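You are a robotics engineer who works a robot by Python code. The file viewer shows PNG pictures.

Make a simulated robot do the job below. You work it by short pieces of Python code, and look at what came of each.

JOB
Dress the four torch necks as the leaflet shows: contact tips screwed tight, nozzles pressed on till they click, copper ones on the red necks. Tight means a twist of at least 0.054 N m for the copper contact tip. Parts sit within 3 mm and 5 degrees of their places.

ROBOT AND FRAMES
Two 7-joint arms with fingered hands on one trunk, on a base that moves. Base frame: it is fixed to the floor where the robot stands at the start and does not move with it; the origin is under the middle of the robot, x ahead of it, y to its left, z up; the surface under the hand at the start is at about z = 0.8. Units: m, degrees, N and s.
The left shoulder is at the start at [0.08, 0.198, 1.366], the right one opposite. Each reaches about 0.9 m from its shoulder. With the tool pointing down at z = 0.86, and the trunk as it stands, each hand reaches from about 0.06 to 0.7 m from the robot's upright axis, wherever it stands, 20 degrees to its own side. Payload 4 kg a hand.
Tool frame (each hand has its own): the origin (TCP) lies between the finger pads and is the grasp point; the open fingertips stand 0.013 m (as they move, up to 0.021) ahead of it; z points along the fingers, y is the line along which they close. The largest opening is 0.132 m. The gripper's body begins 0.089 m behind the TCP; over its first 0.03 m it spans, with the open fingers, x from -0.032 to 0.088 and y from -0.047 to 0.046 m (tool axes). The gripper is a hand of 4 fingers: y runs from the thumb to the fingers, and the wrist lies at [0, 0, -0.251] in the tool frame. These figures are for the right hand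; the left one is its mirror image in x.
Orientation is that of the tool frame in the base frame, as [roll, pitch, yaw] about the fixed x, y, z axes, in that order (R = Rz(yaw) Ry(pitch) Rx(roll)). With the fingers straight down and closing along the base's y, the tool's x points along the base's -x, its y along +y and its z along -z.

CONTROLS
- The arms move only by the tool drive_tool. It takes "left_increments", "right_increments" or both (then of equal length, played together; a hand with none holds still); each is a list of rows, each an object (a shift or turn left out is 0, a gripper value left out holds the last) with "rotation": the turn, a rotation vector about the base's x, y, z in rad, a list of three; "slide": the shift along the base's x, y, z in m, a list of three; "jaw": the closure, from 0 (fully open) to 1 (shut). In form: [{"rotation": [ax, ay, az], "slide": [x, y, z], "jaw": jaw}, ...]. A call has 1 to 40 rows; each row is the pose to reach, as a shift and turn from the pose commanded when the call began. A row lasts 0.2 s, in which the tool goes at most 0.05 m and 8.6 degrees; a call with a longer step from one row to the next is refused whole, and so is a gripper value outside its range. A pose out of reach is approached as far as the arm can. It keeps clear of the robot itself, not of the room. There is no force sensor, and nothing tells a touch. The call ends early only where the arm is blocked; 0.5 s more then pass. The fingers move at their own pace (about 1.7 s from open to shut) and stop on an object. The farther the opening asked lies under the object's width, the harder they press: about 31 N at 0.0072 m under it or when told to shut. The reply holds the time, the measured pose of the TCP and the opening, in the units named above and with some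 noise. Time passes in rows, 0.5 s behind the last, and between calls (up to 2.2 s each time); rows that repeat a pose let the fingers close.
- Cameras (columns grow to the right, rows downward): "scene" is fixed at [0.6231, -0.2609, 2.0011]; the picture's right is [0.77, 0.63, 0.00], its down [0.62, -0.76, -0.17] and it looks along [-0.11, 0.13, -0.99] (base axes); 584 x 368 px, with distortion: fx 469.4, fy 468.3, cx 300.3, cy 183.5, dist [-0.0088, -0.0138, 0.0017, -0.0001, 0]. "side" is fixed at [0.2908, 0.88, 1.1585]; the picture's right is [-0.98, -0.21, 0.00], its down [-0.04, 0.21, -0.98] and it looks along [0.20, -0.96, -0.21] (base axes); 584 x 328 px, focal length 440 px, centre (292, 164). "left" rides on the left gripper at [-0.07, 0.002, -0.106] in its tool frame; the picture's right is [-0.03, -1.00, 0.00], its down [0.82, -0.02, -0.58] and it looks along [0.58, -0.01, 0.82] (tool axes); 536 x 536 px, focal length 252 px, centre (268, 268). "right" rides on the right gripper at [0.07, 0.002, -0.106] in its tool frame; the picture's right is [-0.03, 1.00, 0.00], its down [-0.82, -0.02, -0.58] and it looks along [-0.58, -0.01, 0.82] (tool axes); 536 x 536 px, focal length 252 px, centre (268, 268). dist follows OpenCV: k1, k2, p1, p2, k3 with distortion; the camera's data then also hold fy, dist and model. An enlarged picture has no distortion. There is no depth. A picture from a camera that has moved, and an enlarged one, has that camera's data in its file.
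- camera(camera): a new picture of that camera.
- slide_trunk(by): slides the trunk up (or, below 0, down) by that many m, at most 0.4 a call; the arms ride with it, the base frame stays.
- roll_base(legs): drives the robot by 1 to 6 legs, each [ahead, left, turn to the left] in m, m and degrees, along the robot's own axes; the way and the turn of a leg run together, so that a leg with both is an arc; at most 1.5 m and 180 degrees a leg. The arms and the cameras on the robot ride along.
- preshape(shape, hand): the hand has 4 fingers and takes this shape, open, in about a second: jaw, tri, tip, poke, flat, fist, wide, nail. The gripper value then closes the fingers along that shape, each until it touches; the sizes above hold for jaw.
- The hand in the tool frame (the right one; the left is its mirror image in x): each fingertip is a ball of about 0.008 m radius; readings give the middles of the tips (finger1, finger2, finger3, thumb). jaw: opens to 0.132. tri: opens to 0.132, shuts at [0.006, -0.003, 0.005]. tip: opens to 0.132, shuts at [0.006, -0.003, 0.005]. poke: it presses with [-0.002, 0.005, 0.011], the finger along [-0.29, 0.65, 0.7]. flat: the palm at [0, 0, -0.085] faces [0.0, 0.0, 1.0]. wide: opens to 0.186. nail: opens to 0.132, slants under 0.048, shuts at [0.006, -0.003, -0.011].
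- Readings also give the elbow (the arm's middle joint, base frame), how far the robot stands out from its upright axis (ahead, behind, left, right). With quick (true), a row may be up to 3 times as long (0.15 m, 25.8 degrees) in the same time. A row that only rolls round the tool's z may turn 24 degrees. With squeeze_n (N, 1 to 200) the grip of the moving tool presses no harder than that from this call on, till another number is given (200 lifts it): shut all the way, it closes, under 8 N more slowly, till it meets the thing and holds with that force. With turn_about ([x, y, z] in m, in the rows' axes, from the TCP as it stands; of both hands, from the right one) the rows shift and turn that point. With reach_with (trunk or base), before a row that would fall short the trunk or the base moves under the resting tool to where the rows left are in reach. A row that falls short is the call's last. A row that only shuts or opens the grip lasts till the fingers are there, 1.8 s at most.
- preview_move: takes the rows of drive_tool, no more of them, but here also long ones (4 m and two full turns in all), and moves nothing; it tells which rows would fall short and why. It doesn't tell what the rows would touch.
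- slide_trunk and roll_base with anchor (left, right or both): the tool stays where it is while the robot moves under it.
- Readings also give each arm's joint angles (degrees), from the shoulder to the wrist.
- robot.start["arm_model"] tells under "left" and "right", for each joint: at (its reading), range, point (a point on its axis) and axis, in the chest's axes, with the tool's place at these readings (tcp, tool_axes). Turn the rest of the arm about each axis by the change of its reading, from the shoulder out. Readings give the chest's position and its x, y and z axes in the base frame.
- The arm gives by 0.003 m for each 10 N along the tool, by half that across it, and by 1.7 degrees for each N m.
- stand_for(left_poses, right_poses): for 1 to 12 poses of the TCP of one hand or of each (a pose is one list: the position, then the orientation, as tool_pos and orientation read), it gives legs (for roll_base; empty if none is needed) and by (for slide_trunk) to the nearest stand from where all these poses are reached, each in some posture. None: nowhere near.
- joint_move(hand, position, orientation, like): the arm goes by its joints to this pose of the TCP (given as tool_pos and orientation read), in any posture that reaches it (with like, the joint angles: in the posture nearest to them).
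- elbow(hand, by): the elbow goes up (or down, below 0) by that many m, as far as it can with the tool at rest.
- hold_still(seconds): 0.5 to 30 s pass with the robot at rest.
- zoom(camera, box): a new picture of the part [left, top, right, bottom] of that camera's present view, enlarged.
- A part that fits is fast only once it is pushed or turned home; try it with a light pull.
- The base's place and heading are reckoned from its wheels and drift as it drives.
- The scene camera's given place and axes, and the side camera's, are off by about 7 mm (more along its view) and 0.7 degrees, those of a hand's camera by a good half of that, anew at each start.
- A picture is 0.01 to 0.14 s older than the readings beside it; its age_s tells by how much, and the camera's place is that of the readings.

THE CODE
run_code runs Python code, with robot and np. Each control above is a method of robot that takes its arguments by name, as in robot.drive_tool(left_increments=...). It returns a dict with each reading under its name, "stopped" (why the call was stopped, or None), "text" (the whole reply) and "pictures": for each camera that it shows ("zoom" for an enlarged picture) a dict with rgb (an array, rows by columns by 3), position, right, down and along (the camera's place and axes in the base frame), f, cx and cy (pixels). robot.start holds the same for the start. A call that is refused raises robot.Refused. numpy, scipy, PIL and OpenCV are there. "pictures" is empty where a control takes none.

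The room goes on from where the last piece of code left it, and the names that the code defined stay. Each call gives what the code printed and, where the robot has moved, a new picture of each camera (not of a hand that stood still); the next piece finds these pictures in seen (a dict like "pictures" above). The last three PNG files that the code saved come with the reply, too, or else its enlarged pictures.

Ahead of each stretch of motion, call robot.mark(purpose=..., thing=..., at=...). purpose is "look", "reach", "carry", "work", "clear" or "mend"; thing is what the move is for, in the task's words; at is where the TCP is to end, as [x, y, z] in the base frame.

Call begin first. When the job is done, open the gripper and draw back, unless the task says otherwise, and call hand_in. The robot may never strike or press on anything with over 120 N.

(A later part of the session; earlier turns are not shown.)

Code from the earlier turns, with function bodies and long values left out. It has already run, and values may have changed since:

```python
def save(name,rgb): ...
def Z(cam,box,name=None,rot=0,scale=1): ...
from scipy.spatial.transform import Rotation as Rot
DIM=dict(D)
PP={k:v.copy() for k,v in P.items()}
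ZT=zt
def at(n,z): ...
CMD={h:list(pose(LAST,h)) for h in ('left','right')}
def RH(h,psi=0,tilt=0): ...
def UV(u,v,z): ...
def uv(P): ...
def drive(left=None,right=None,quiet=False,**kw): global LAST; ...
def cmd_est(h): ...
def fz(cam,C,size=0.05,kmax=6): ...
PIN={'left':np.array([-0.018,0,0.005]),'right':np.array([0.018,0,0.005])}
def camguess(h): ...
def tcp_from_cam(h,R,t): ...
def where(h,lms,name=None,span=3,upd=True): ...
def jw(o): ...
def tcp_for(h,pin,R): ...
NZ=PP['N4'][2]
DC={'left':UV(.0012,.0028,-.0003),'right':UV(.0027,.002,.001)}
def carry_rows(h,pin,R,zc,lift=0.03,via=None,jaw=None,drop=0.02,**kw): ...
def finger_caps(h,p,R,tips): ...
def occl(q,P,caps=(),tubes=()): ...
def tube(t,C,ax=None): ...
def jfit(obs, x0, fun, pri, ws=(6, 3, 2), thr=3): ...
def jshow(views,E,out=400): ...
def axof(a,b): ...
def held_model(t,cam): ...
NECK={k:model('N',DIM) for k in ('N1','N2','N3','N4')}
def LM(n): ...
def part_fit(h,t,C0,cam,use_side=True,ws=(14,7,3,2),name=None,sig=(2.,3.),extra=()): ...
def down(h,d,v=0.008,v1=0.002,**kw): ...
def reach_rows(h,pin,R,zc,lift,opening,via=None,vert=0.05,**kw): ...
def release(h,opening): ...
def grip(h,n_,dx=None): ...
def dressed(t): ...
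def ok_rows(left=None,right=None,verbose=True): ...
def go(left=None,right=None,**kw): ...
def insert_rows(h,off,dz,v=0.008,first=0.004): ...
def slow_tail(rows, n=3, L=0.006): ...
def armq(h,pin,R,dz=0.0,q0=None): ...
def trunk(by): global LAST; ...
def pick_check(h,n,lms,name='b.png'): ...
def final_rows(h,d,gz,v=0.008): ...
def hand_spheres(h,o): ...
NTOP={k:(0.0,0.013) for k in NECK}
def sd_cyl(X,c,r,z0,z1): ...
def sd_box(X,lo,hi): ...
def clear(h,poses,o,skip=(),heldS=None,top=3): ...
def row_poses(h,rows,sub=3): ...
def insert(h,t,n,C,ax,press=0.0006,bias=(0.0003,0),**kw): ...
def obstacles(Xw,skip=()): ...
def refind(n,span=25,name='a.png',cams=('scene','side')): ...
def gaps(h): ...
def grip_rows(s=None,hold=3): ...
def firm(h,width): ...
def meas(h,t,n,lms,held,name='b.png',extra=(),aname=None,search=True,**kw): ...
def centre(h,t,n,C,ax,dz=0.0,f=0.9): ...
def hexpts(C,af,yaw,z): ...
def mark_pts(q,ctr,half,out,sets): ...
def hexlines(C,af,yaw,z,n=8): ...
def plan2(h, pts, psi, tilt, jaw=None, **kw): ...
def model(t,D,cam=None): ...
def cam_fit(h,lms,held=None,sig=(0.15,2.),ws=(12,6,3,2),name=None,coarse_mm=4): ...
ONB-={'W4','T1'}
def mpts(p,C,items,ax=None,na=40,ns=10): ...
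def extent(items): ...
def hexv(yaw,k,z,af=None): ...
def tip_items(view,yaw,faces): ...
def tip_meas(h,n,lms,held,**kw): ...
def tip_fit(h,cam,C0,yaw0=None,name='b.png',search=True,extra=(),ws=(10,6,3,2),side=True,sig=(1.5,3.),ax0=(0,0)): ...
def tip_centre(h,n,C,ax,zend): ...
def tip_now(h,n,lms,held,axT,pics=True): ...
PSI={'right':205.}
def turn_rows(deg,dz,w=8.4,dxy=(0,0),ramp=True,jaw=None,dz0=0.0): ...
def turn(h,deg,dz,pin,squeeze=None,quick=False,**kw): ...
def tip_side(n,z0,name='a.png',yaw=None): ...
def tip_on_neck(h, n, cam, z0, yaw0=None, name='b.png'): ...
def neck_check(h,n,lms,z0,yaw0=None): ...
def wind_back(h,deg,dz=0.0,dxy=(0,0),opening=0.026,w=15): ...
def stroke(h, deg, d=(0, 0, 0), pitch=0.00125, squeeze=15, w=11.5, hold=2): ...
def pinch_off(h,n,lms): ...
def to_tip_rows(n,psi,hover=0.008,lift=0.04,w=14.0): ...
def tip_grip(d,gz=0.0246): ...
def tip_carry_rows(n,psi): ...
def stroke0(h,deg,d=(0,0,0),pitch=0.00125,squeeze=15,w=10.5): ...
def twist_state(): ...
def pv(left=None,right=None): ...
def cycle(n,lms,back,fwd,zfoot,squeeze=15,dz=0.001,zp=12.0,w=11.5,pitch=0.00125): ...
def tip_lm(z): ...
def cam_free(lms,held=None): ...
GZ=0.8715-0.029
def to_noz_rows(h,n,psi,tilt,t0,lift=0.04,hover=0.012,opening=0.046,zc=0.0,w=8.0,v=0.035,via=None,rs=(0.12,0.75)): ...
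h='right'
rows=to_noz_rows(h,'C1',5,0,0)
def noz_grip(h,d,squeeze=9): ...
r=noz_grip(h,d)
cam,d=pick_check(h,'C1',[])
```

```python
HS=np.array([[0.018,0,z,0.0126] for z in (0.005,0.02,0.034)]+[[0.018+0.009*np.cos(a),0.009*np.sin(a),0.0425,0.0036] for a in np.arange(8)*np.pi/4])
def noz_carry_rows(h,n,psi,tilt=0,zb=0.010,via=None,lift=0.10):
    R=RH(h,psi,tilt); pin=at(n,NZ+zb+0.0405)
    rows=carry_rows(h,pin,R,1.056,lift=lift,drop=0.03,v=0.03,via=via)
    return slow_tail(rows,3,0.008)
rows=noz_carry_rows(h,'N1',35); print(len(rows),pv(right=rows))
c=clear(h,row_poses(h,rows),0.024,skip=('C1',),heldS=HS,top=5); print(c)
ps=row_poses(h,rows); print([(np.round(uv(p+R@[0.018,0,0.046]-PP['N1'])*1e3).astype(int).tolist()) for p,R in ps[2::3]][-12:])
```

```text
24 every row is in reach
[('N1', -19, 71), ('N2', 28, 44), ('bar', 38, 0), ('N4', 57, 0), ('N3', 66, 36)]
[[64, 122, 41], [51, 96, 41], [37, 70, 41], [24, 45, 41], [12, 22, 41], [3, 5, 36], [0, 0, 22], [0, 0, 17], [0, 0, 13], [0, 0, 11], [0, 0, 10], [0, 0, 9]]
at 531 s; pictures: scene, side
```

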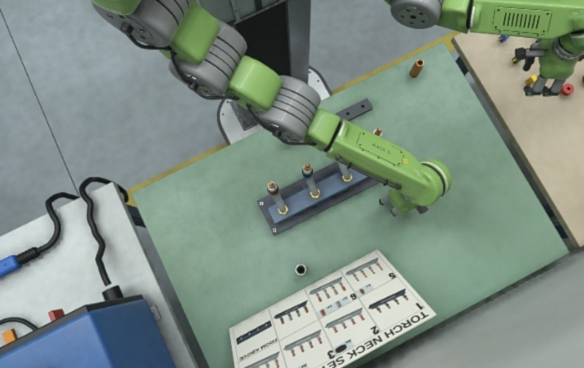

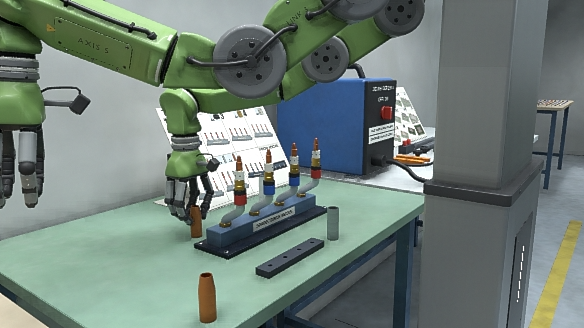

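```python
def noz_carry_rows(h,n,psi,tilt=0,zb=0.035,via=None,lift=0.10):
    R=RH(h,psi,tilt); pin=at(n,NZ+zb+0.0405)
    rows=carry_rows(h,pin,R,1.06,lift=lift,drop=0.008,v=0.03,via=via)
    return slow_tail(rows,2,0.006)
rows=noz_carry_rows(h,'N1',35); print(len(rows))
c=clear(h,row_poses(h,rows),0.024,skip=('C1',),heldS=HS,top=5); print(c); assert c[0][1]>=3
robot.mark(purpose='carry',thing='first copper nozzle',at=[float(x) for x in tcp_for(h,at('N1',NZ+0.002),RH(h,35))])
r=go(right=rows); PSI[h]=35; ONB.discard('C1'); print(gaps(h))
C,ax,held,cam=meas(h,'C','N1',['N2','G1'],np.array([0.018,0.0,-0.0247]),aname='c.png')
```

```text
22
[('N1', 4, 65), ('N2', 30, 43), ('bar', 38, 0), ('N4', 57, 0), ('N3', 68, 35)]
t 537.0 stopped: None
right uvz [0.5006 0.0461 1.0486] err mm [-0.2719  0.6053 -0.6783] rot err [-0.13  0.18  0.3 ] w 0.0153 
  q [-11.1, -58.8, 84.6, 89.2, 114.6, 154.1, 0.6] 
  tips [[0.0174, 0.0181, 0.0049], [-0.018, 0.0051, 0.0043], [-0.0187, -0.006, 0.0046], [0.0193, -0.0198, 0.0045]]
trunk [-0.84, 0.0]
(np.float64(21.9), np.float64(-4.9))
right map-reading [2.13 2.17 2.25] map-cmd [1.86 2.78 1.57] rot [ 0.07  0.1  -0.01] res [(0.31, 66), (0.77, 29), (0.31, 130)]
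part: shift [ 0.03 -0.    0.14] tilt u,v [1.68 1.52] in tool [ 16.71  -0.44 -24.85] res [(0.19, 142), (0.95, 49)]
  top-neck [  1.92   0.35 105.69] bottom-neck [-0.13 -1.51 35.63] top-seat z 73.99
at 537 s; pictures: scene, right, side, c.png, b.png
```

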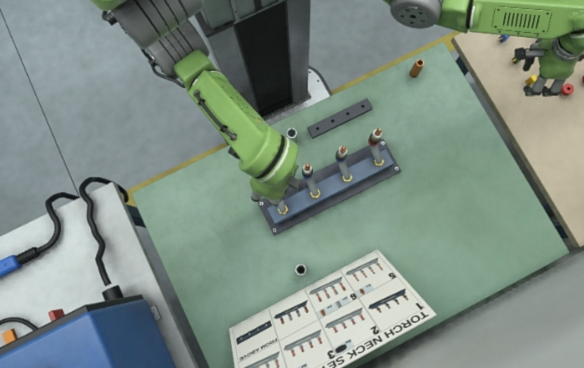

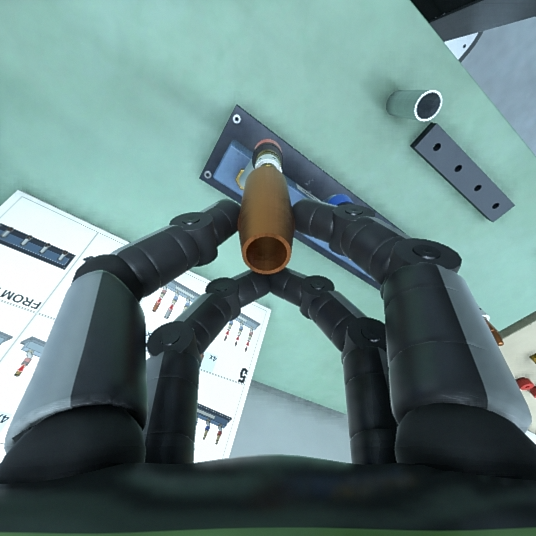

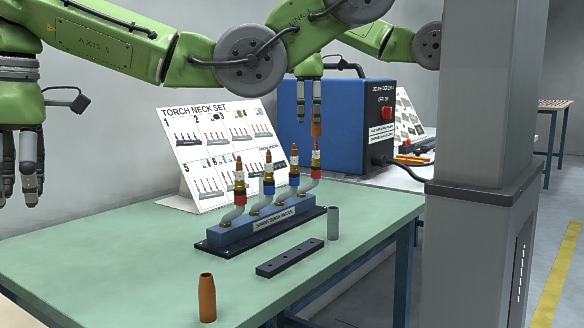

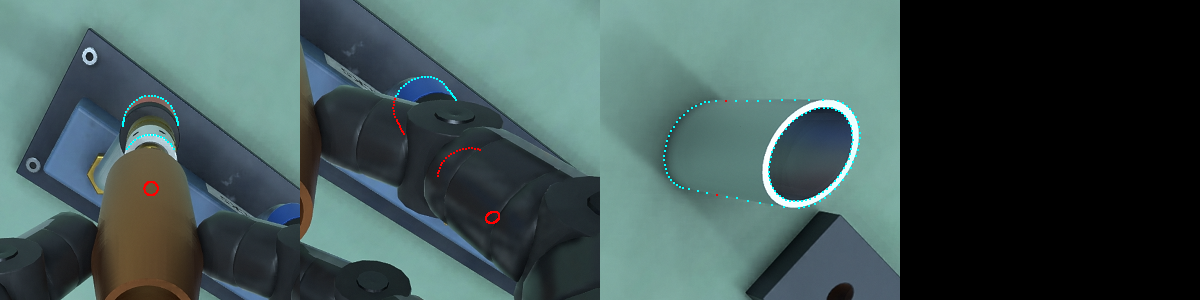

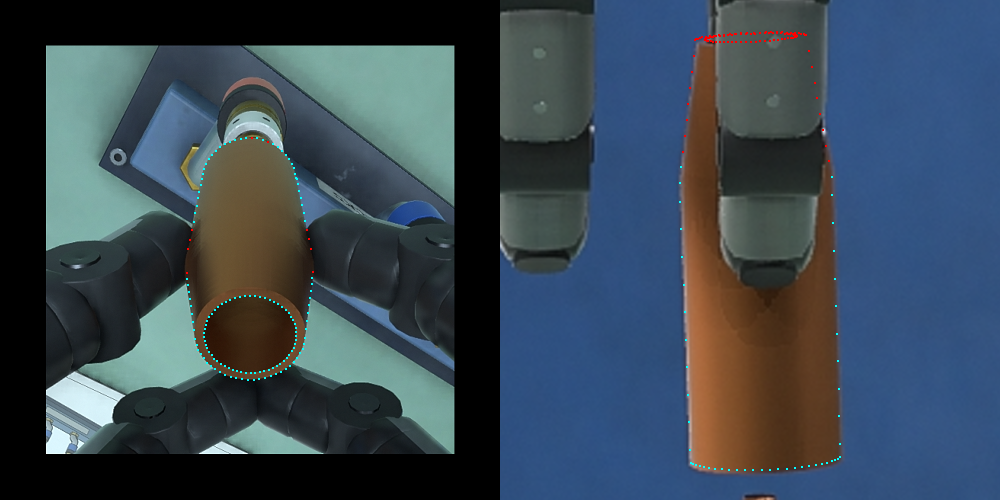

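```python
def align(h,n,C,ax,zend,k=1.0,v=0.005,bias=(0,0),frac=0.45,**kw):
    bot=C-ax*DIM['G_h']; rv=np.cross(ax,[0,0,1.])*k; ta=bot-(CMD[h][0]+DC[h])
    e=bot-PP[n]-UV(bias[0],bias[1],0); dz=zend-e[2]; m=max(4,int(np.ceil(abs(dz)/v))+2); t=np.arange(1,m+1)/m
    fz_=t*t*(3-2*t); g=np.clip(t/frac,0,1); fx=g*g*(3-2*g)
    rows=[{'slide':[float(-e[0]*a),float(-e[1]*a),float(dz*b)],'rotation':(rv*a).tolist()} for a,b in zip(fx,fz_)]
    tx=robot.preview_move(**{h+'_increments':rows},turn_about=ta.tolist())['text']
    if 'every row is in reach' not in tx: raise RuntimeError(tx)
    r=drive(**{h:rows},turn_about=ta.tolist(),**kw)
    if r['stopped']: raise RuntimeError(r['text'])
    return r
def noz_side(n,name='a.png',zc=-0.005,rad=75):
    q=fz('side',at(n,NZ+zc),0.1); L=np.array([at(n,NZ+z*1e-3) for z in range(-48,36,2)])
    out=mark_pts(q,at(n,NZ+zc),rad*q['f']/2200,900,[(L,(0,255,0)),(L[4::5],(255,0,0))]); save(name,out); return q
r=align(h,'N1',C,ax,0.004)
C,ax,held,cam=meas(h,'C','N1',['N2','G1'],held)
q=noz_side('N1')
```

```text
t 539.3 stopped: None
right uvz [0.5    0.0447 1.0186] err mm [ 0.2488 -1.1166  0.2421] rot err [0.09 0.16 0.01] w 0.0147 
  q [-9.6, -53.6, 71.7, 95.9, 122.2, 146.9, 6.0] 
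  tips [[0.0174, 0.0181, 0.0049], [-0.018, 0.0051, 0.0043], [-0.0187, -0.006, 0.0046], [0.0193, -0.0198, 0.0045]]
trunk [-0.84, 0.0]
right map-reading [1.8  2.98 1.19] map-cmd [2.05 1.86 1.43] rot [0.01 0.13 0.02] res [(0.41, 45), (0.93, 17), (0.31, 130)]
part: shift [ 0.32  0.15 -0.51] tilt u,v [ 0.82 -0.74] in tool [ 16.39  -0.89 -24.33] res [(0.3, 143), (0.58, 48)]
  top-neck [ 0.71 -1.13 73.42] bottom-neck [-0.3  -0.22  3.32] top-seat z 41.72
at 539 s; pictures: scene, right, side, b.png, a.png
```

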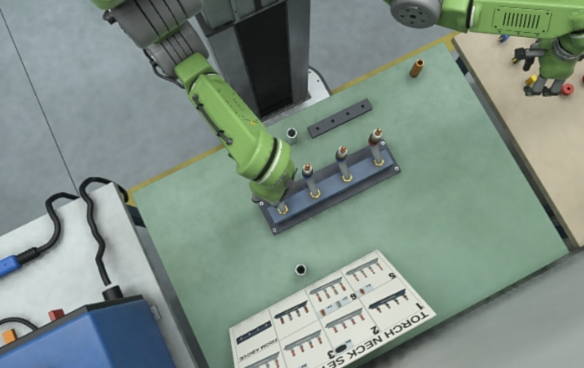

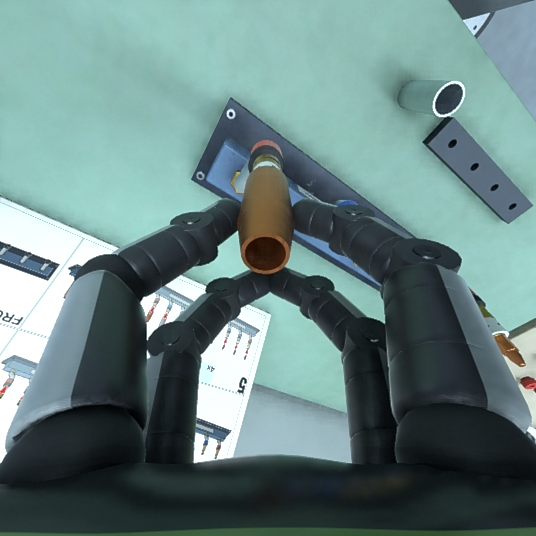

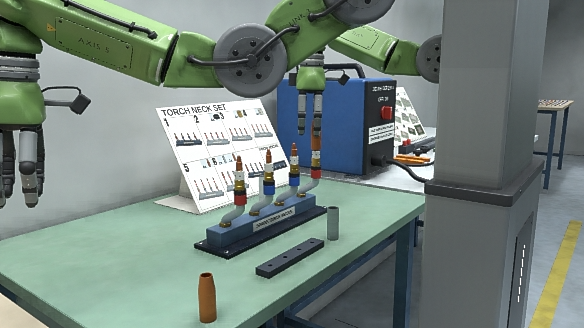

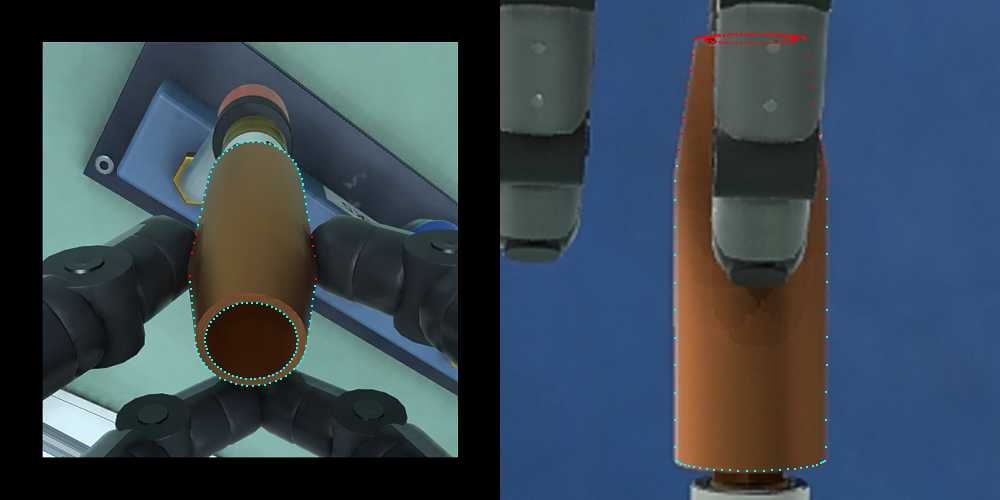

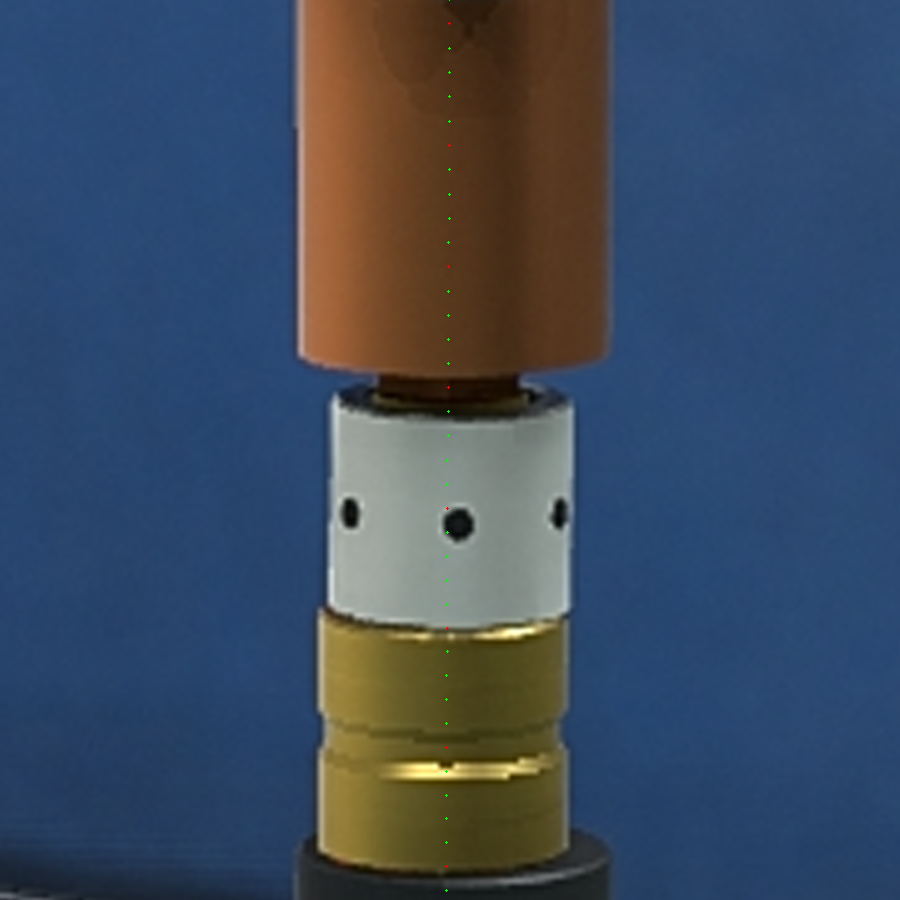

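```python
robot.mark(purpose='work',thing='copper nozzle on the first red neck',at=[float(x) for x in CMD[h][0]-[0,0,0.042]])
r=align(h,'N1',C,ax,-0.039,k=0.6,v=0.0035,frac=0.2)
print(gaps(h))
q=noz_side('N1',zc=-0.015,rad=110)
```

```text
t 542.8 stopped: None
right uvz [0.5004 0.0484 0.979 ] err mm [0.7398 2.0091 2.9295] rot err [-0.13 -0.03 -0.13] w 0.0156 
  q [-10.8, -48.4, 60.4, 98.3, 128.1, 137.9, 13.6] 
  tips [[0.0174, 0.0181, 0.0049], [-0.018, 0.0051, 0.0043], [-0.0187, -0.006, 0.0046], [0.0187, -0.0186, 0.0044]]
trunk [-0.84, 0.0]
(np.float64(20.7), np.float64(-4.9))
at 543 s; pictures: scene, right, side, a.png
```

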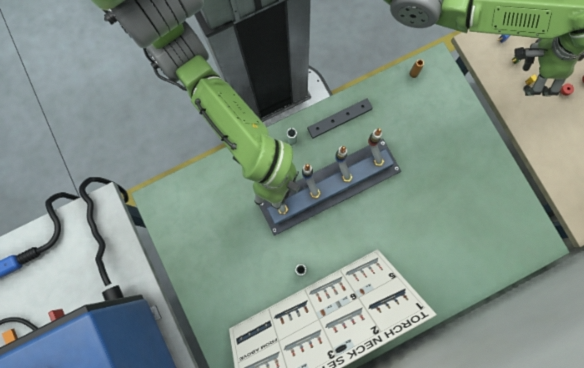

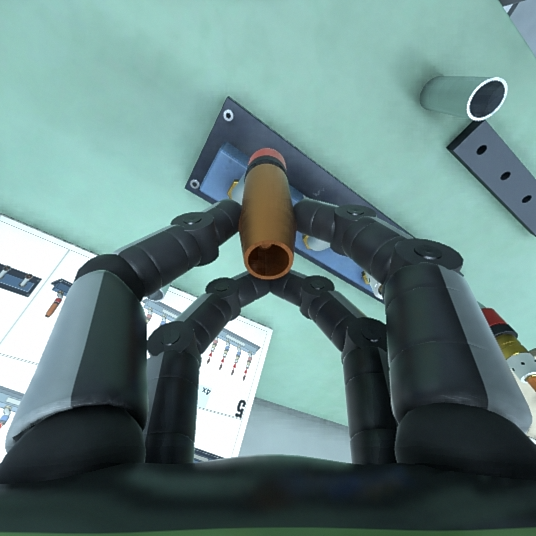

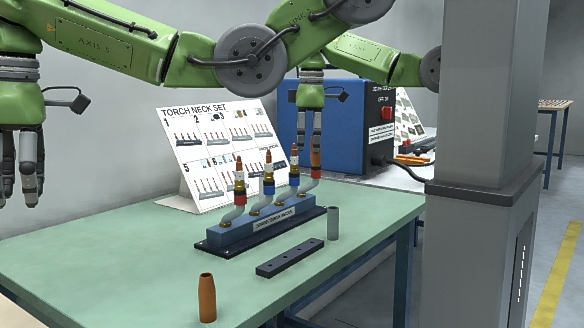

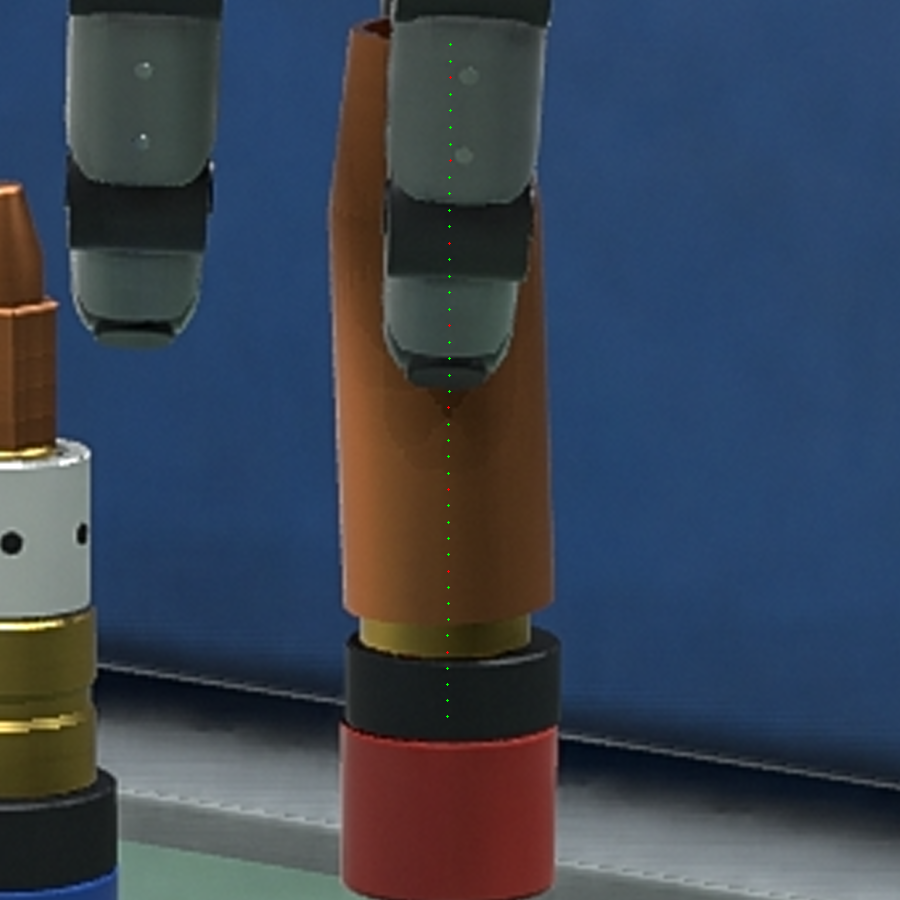

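```python
NECK['N1']=dressed('T')
C,ax,held,cam=meas(h,'C','N1',['N2','G1','N3'],held+[0,0,-0.002],aname='c.png')
print('pinch-neck',uv(cam[0]+cam[1]@PIN[h]-PP['N1'])*1e3)
```

```text
right map-reading [2.41 1.1  1.72] map-cmd [3.15 3.11 4.65] rot [ 0.    0.16 -0.11] res [(0.36, 44), None, (0.29, 131), (1.51, 3)]
part: shift [-0.1  -0.    0.36] tilt u,v [1.4  2.26] in tool [ 15.01   0.28 -26.64] res [(0.3, 143), (0.51, 49)]
  top-neck [ 1.73  2.66 36.63] bottom-neck [  0.02  -0.1  -33.41] top-seat z 4.93
pinch-neck [0.6721 1.2702 4.8973]
at 543 s; pictures: c.png, b.png
```

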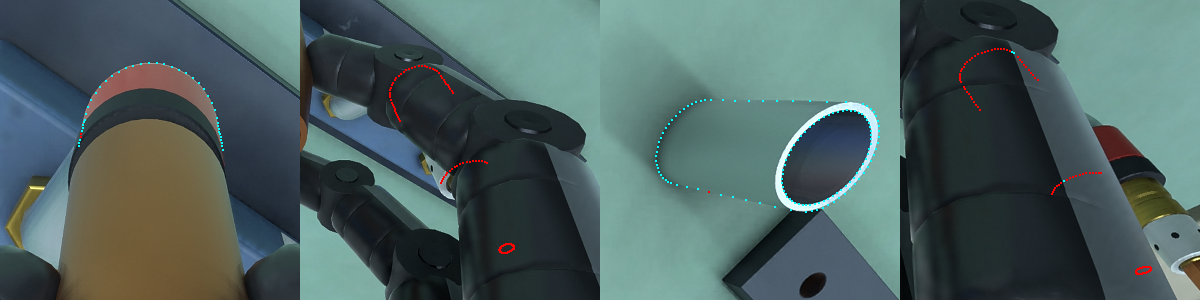

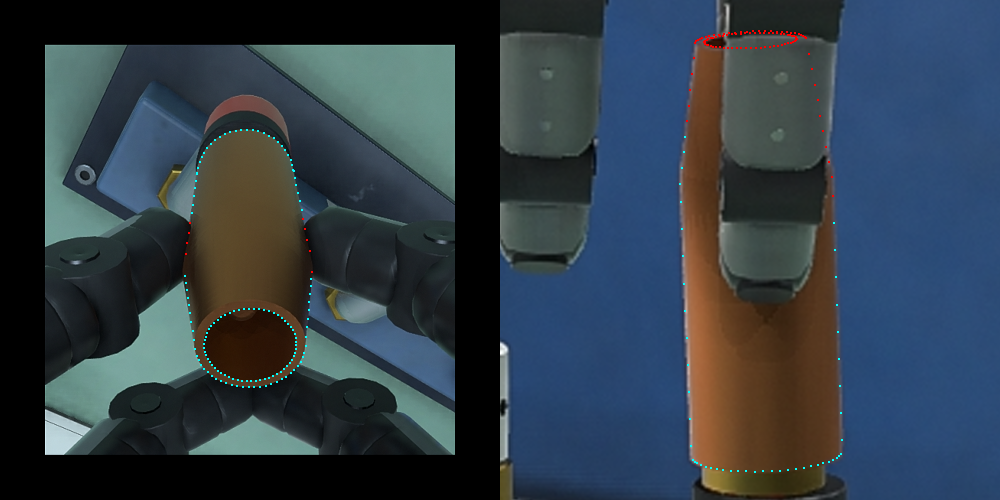

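```python
s=UV(-0.001,-0.0014,0)
rows=[{'slide':[s[0]*a,s[1]*a,-z*1e-3],'jaw':1.0} for a,z in ((0.5,0),(1,0),(1,0.5),(1,1.8),(1,3.4),(1,5),(1,6.3),(1,7))]
r=go(right=rows,squeeze_n=16); print(gaps(h))
q=noz_side('N1',zc=-0.015,rad=110)
C,ax,held,cam=meas(h,'C','N1',['G1'],held)
```

```text
t 544.9 stopped: None
right uvz [0.4986 0.0455 0.9749] err mm [-0.0102  0.513   5.8295] rot err [-0.23 -0.05 -0.03] w 0.0158 
  q [-10.5, -48.3, 59.0, 98.9, 129.1, 136.5, 14.3] 
  tips [[0.0176, 0.0169, 0.0042], [-0.0181, 0.0046, 0.0035], [-0.0187, -0.006, 0.0046], [0.0185, -0.0169, 0.0043]]
trunk [-0.84, 0.0]
(np.float64(17.8), np.float64(-5.4))
right map-reading [2.09 2.24 0.27] map-cmd [2.08 2.76 6.1 ] rot [-0.01  0.15 -0.03] res [(0.37, 41), (0.29, 130)]
part: shift [-0.96 -0.61  1.22] tilt u,v [-1.58  0.16] in tool [ 16.65   0.41 -27.93] res [(0.22, 138), (0.72, 43)]
  top-neck [-1.82  0.06 32.29] bottom-neck [  0.11  -0.14 -37.79] top-seat z 0.59
at 545 s; pictures: scene, right, side, a.png, b.png
```

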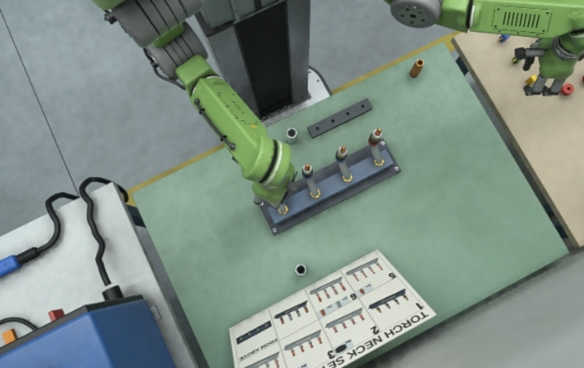

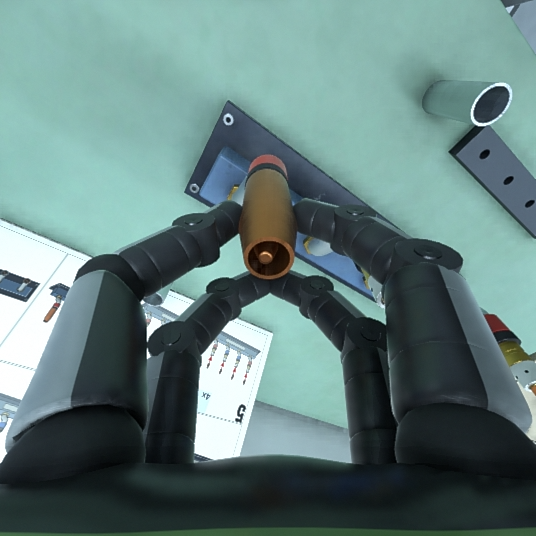

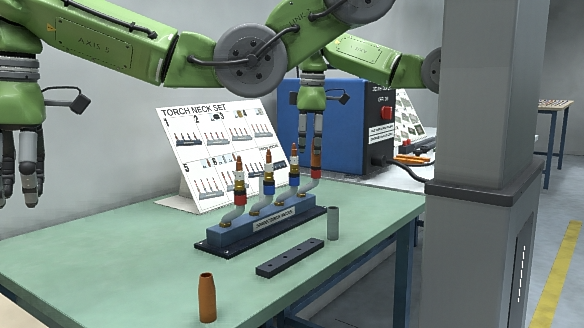

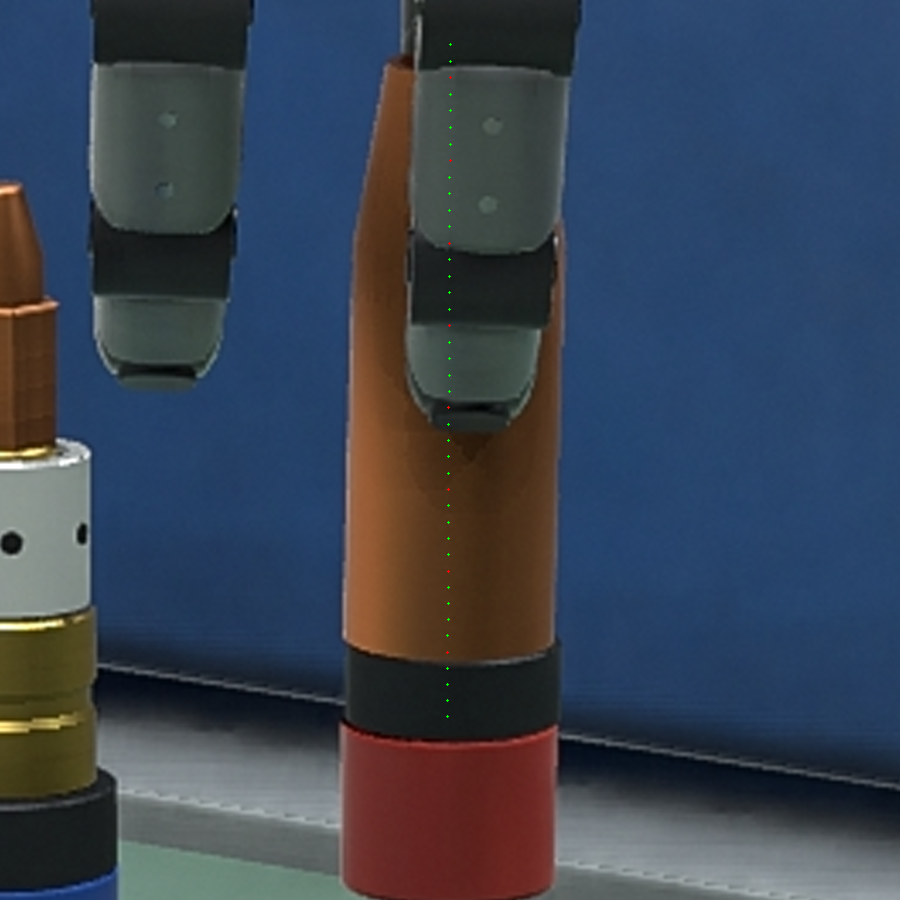

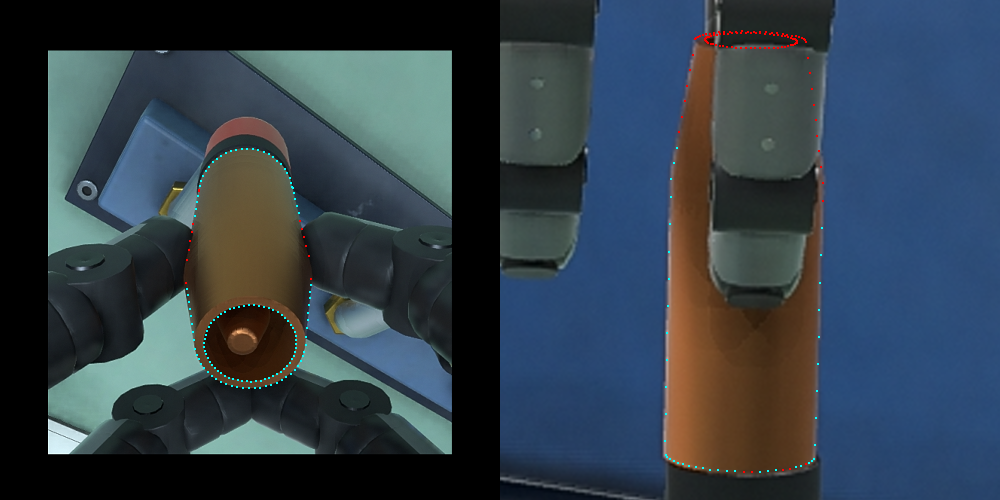

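```python
s=UV(0.0008,0.0,0)
rows=[{'slide':[s[0]*a,s[1]*a,z*1e-3]} for a,z in ((0.4,1.2),(0.8,3.0),(1,4.8),(1,6.2),(1,7.0))]
r=go(right=rows); print(gaps(h))
q=noz_side('N1',zc=-0.015,rad=110)
C,ax,held,cam=meas(h,'C','N1',['G1'],held)
```

```text
t 546.4 stopped: None
right uvz [0.4983 0.0455 0.9753] err mm [-1.1245  0.4785 -0.7705] rot err [-0.02 -0.11  0.08] w 0.0157 
  q [-10.3, -48.5, 59.4, 98.9, 128.9, 137.0, 13.8] 
  tips [[0.0183, 0.0185, 0.0042], [-0.0181, 0.0046, 0.0035], [-0.0187, -0.006, 0.0046], [0.0185, -0.0169, 0.0043]]
trunk [-0.84, 0.0]
(np.float64(19.4), np.float64(-5.4))
right map-reading [2.62 2.1  1.52] map-cmd [1.49 2.58 0.75] rot [0.   0.1  0.11] res [(0.54, 40), (0.29, 129)]
part: shift [ 0.92  0.65 -1.64] tilt u,v [-1.58  0.06] in tool [ 16.82   0.69 -26.29] res [(0.22, 139), (0.65, 46)]
  top-neck [-1.82 -0.06 32.27] bottom-neck [  0.12  -0.13 -37.81] top-seat z 0.57
at 547 s; pictures: scene, side, a.png, b.png
```

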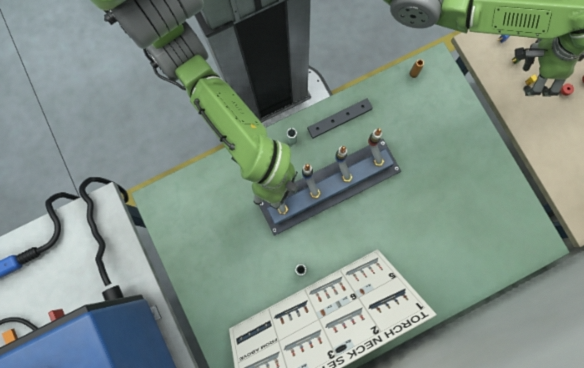

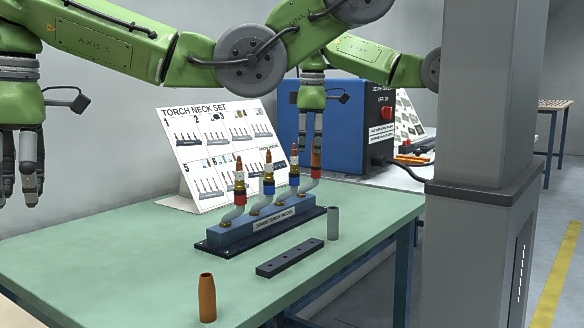

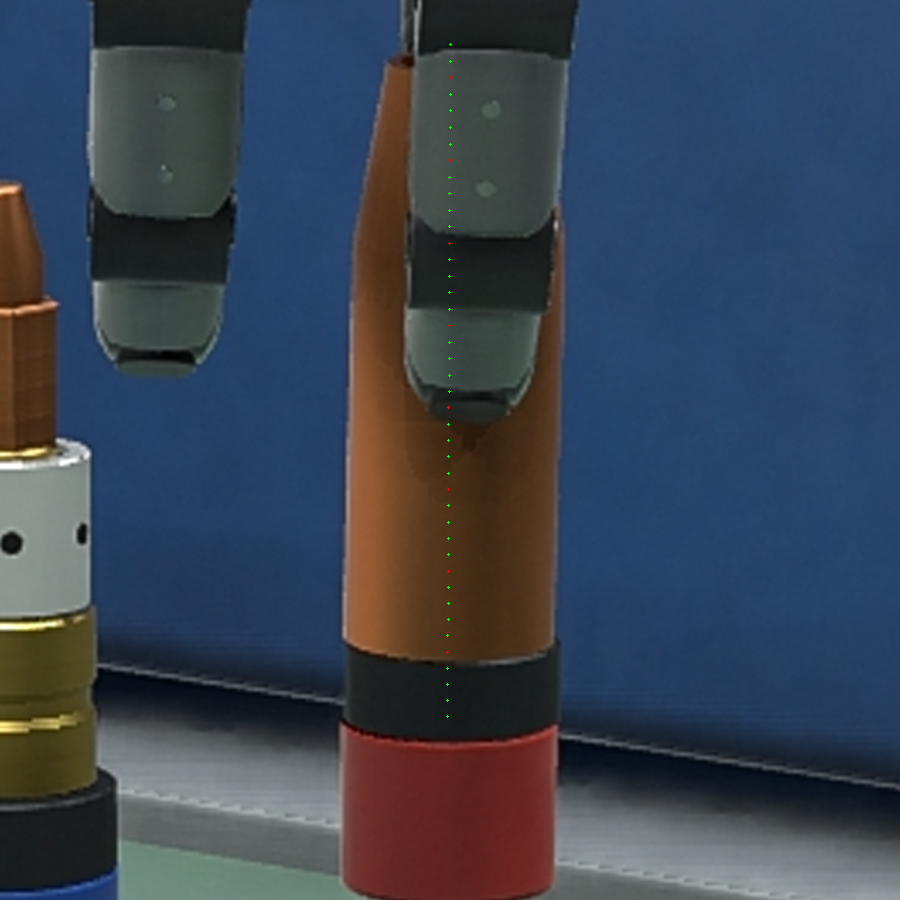

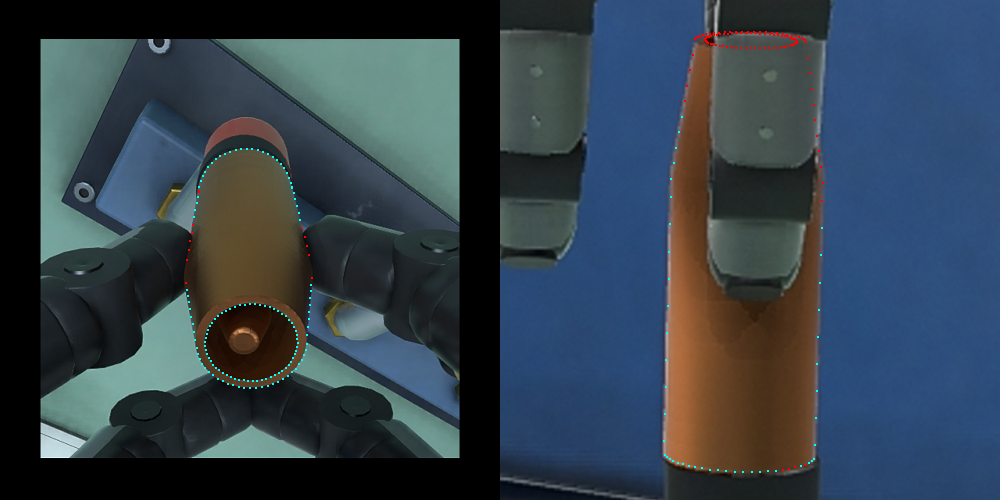

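```python
r=go(right=[{'slide':[0,0,z*1e-3]} for z in (0.8,1.5,1.8)])
C,ax,held,cam=meas(h,'C','N1',['G1'],held)
```

```text
t 548.2 stopped: None
right uvz [0.4985 0.046  0.9766] err mm [-0.9283  1.009  -1.2705] rot err [-0.02 -0.11 -0.02] w 0.0155 
  q [-10.2, -48.6, 59.4, 99.2, 129.0, 137.0, 13.7] 
  tips [[0.0183, 0.0185, 0.0042], [-0.0181, 0.0046, 0.0035], [-0.0187, -0.006, 0.0046], [0.0185, -0.0169, 0.0043]]
trunk [-0.84, 0.0]
right map-reading [2.45 1.3  1.  ] map-cmd [ 1.53  2.31 -0.27] rot [-0.02  0.13  0.05] res [(0.47, 38), (0.32, 130)]
part: shift [ 0.3   0.22 -0.58] tilt u,v [-1.34 -0.39] in tool [ 16.8    0.4  -25.71] res [(0.23, 141), (0.69, 47)]
  top-neck [-1.59 -0.55 32.47] bottom-neck [  0.05  -0.07 -37.63] top-seat z 0.77
at 548 s; pictures: scene, side, b.png
```

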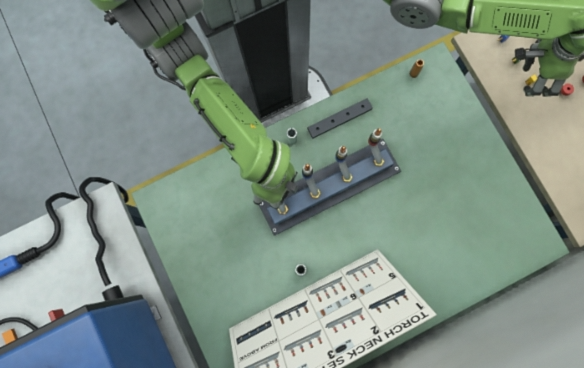

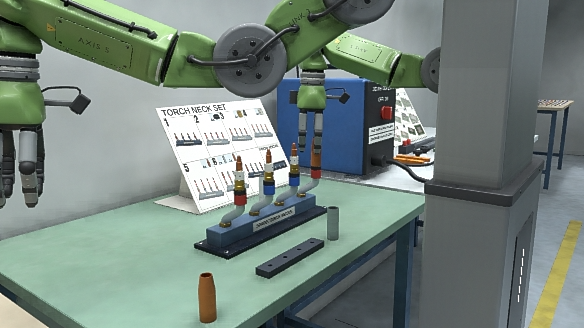

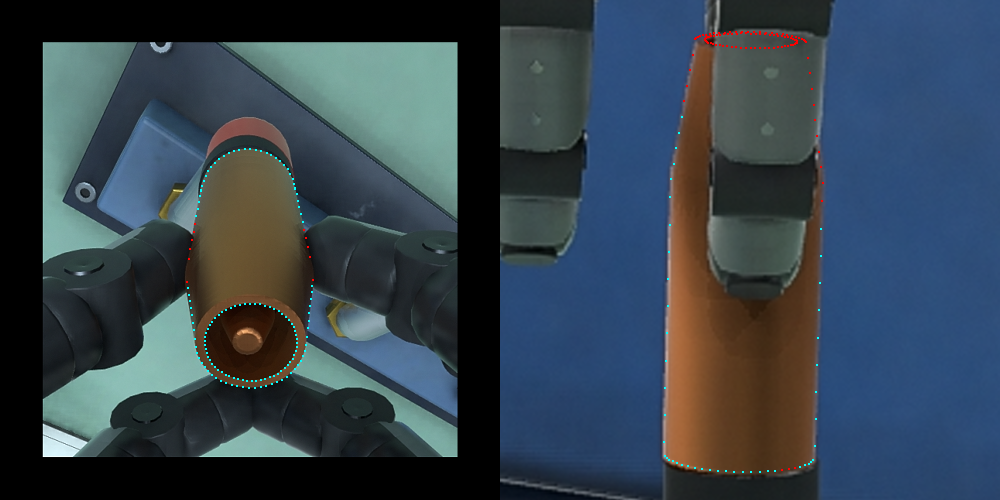

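```python
robot.mark(purpose='clear',thing='copper nozzle on the first red neck',at=[float(x) for x in CMD[h][0]])
release(h,0.044)
NTOP['N1']=(0.0325,0.0135)
Rc=CMD[h][1]; print(np.degrees(Rot.from_matrix(Rc@RH(h,35).T).as_rotvec()))
rows=to_noz_rows(h,'G2',25,0,0,lift=0.044)
c=clear(h,row_poses(h,rows)[3:],0.044,skip=('G2',),top=4); print(len(rows),c); assert c[0][1]>=3
robot.mark(purpose='reach',thing='first grey nozzle',at=[float(x) for x in tcp_for(h,at('G2',GZ),RH(h,25))])
r=go(right=rows,squeeze_n=9); PSI[h]=25
cam,d=pick_check(h,'G2',[])
q=noz_side('N1',zc=-0.008,rad=120)
```

```text
[ 0.072  -2.4204  0.0131]
17 [('N1', 8, 0), ('leaflet', 14, 47), ('N2', 21, 0), ('bar', 97, 47)]
t 553.2 stopped: None
right uvz [0.6991 0.0143 0.858 ] err mm [ 0.3188 -1.5786 -0.2   ] rot err [0.2 0.1 0.2] w 0.0467 
  q [-2.1, 4.8, 31.5, 53.7, 144.9, 109.5, 31.6] 
  tips [[0.0181, 0.031, 0.005], [-0.0174, 0.0313, 0.0055], [-0.0179, -0.0322, 0.005], [0.0191, -0.0314, 0.0049]]
trunk [-0.84, 0.0]
right map-reading [2.87 3.36 0.26] map-cmd [3.18 1.78 0.06] rot [-0.01  0.01  0.  ] res [(0.24, 125)]
pinch - part foot (mm) [ 1.7957 -1.0628 51.8792]
at 553 s; pictures: scene, right, side, b.png, a.png
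```

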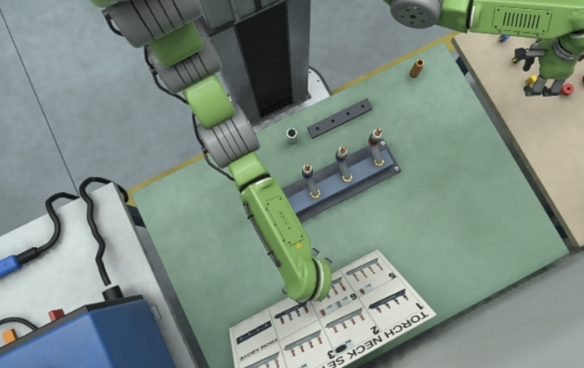

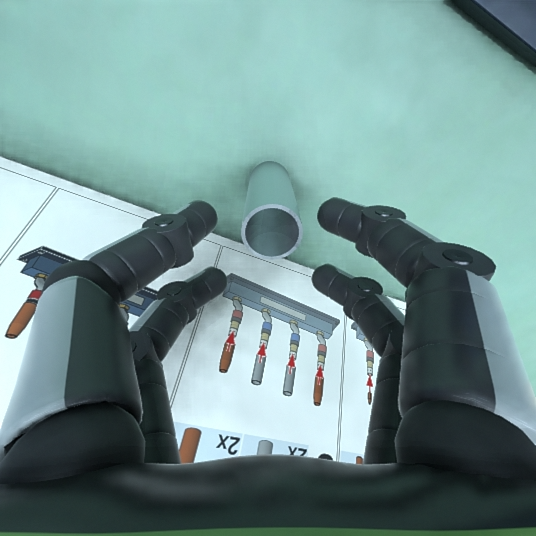

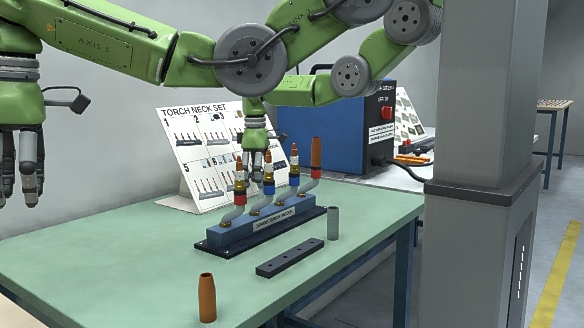

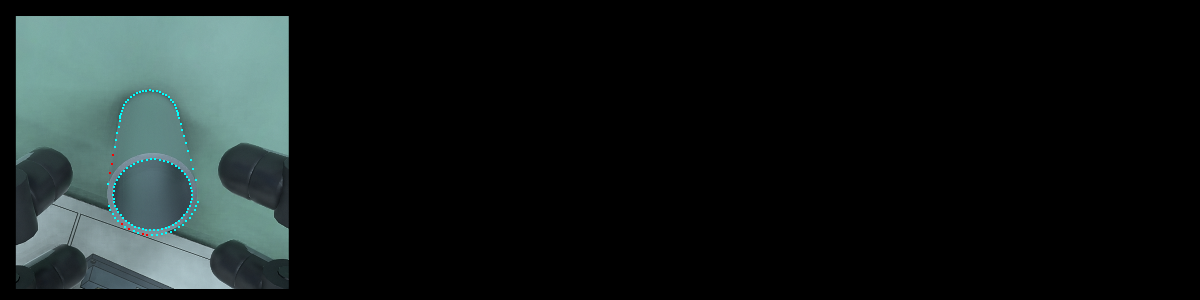

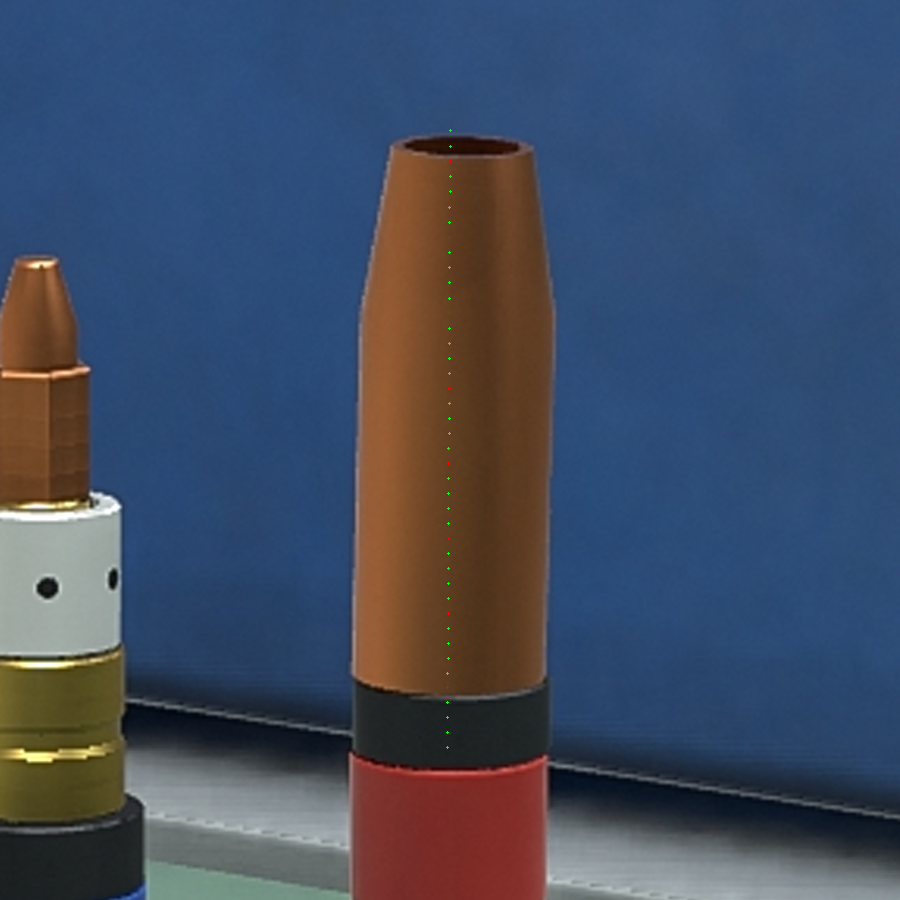

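```python
Z('right',(190,260,390,460),'a.png'); Z('right',(215,150,325,270),'b.png'); Z('side',(315,195,350,250),'c.png')
```

```text
at 553 s; pictures: a.png, b.png, c.png
```

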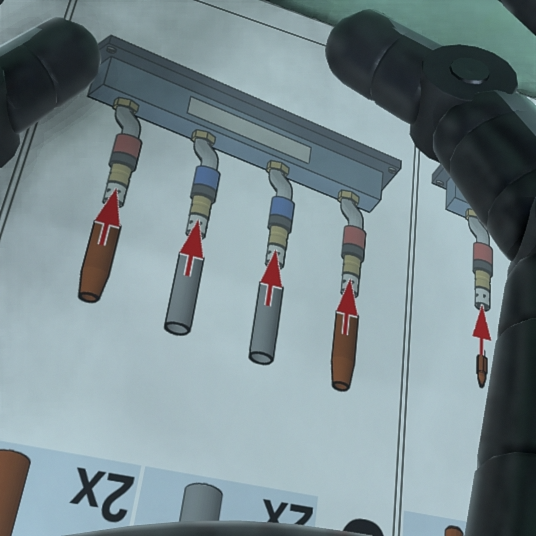

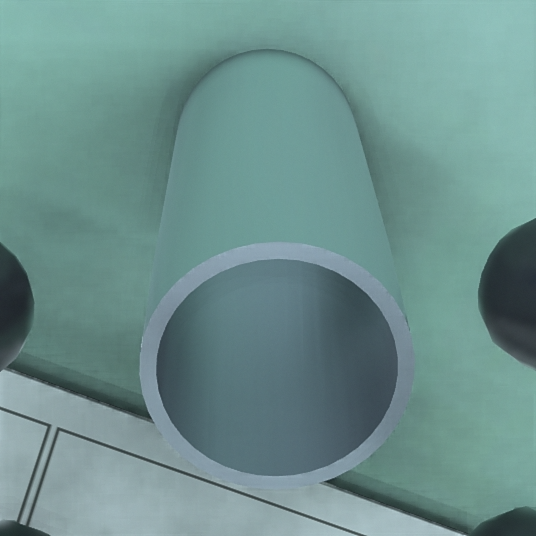

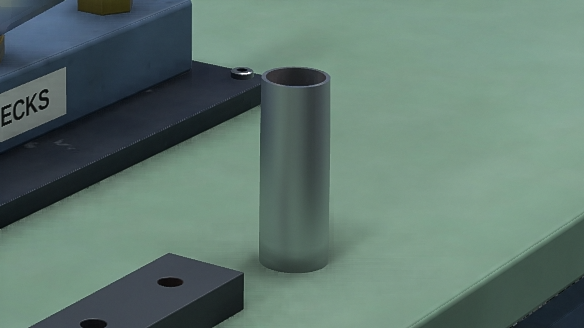

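```python
d[:2]*=0.8
r=noz_grip(h,d)
rows=noz_carry_rows(h,'N2',35); print(len(rows))
c=clear(h,row_poses(h,rows),0.024,skip=('G2',),heldS=HS,top=5); print(c); assert c[0][1]>=3
robot.mark(purpose='carry',thing='first grey nozzle',at=[float(x) for x in tcp_for(h,at('N2',NZ+0.002),RH(h,35))])
r=go(right=rows); PSI[h]=35; ONB.discard('G2'); print(gaps(h))
C,ax,held,cam=meas(h,'G','N2',['N1','G1'],np.array([0.017,0.0,-0.0247]),aname='c.png')
```

```text
t 556.4 stopped: None
right uvz [0.6964 0.0158 0.8466] err mm [-0.9245 -0.9096 -0.8089] rot err [0.2 0.  0.2] w 0.0161 
  q [-2.2, 5.0, 30.1, 53.4, 145.9, 107.3, 32.8] 
  tips [[0.0179, 0.0204, 0.0048], [-0.018, 0.0064, 0.0059], [-0.0182, -0.0085, 0.0066], [0.0184, -0.0209, 0.0049]]
trunk [-0.84, 0.0]
right gaps 25.3 -1.1
right gaps 21.0 -5.0
20
[('N2', 4, 59), ('leaflet', 15, 0), ('N1', 54, 41), ('N3', 59, 59), ('bar', 95, 0)]
t 561.2 stopped: None
right uvz [0.5011 0.136  1.0485] err mm [ 0.221   0.3408 -0.7783] rot err [ 0.16  0.23 -0.  ] w 0.015 
  q [-28.8, -48.8, 81.6, 83.2, 112.5, 156.9, 16.2] 
  tips [[0.0179, 0.0178, 0.0048], [-0.0176, 0.0043, 0.0046], [-0.0182, -0.0067, 0.0044], [0.0183, -0.0187, 0.0037]]
trunk [-0.84, 0.0]
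(np.float64(20.5), np.float64(-5.0))
right map-reading [1.7  2.36 3.23] map-cmd [1.92 2.7  2.46] rot [ 0.01 -0.03  0.02] res [(0.42, 66), (0.56, 45), (0.34, 127)]
part: shift [ 0.56  0.29 -0.61] tilt u,v [1.91 0.85] in tool [ 15.71  -0.88 -24.1 ] res [(0.46, 124), (0.74, 40)]
  top-neck [  3.02   0.5  105.81] bottom-neck [ 0.68 -0.54 35.74] top-seat z 74.11
at 561 s; pictures: scene, right, side, c.png, b.png
```

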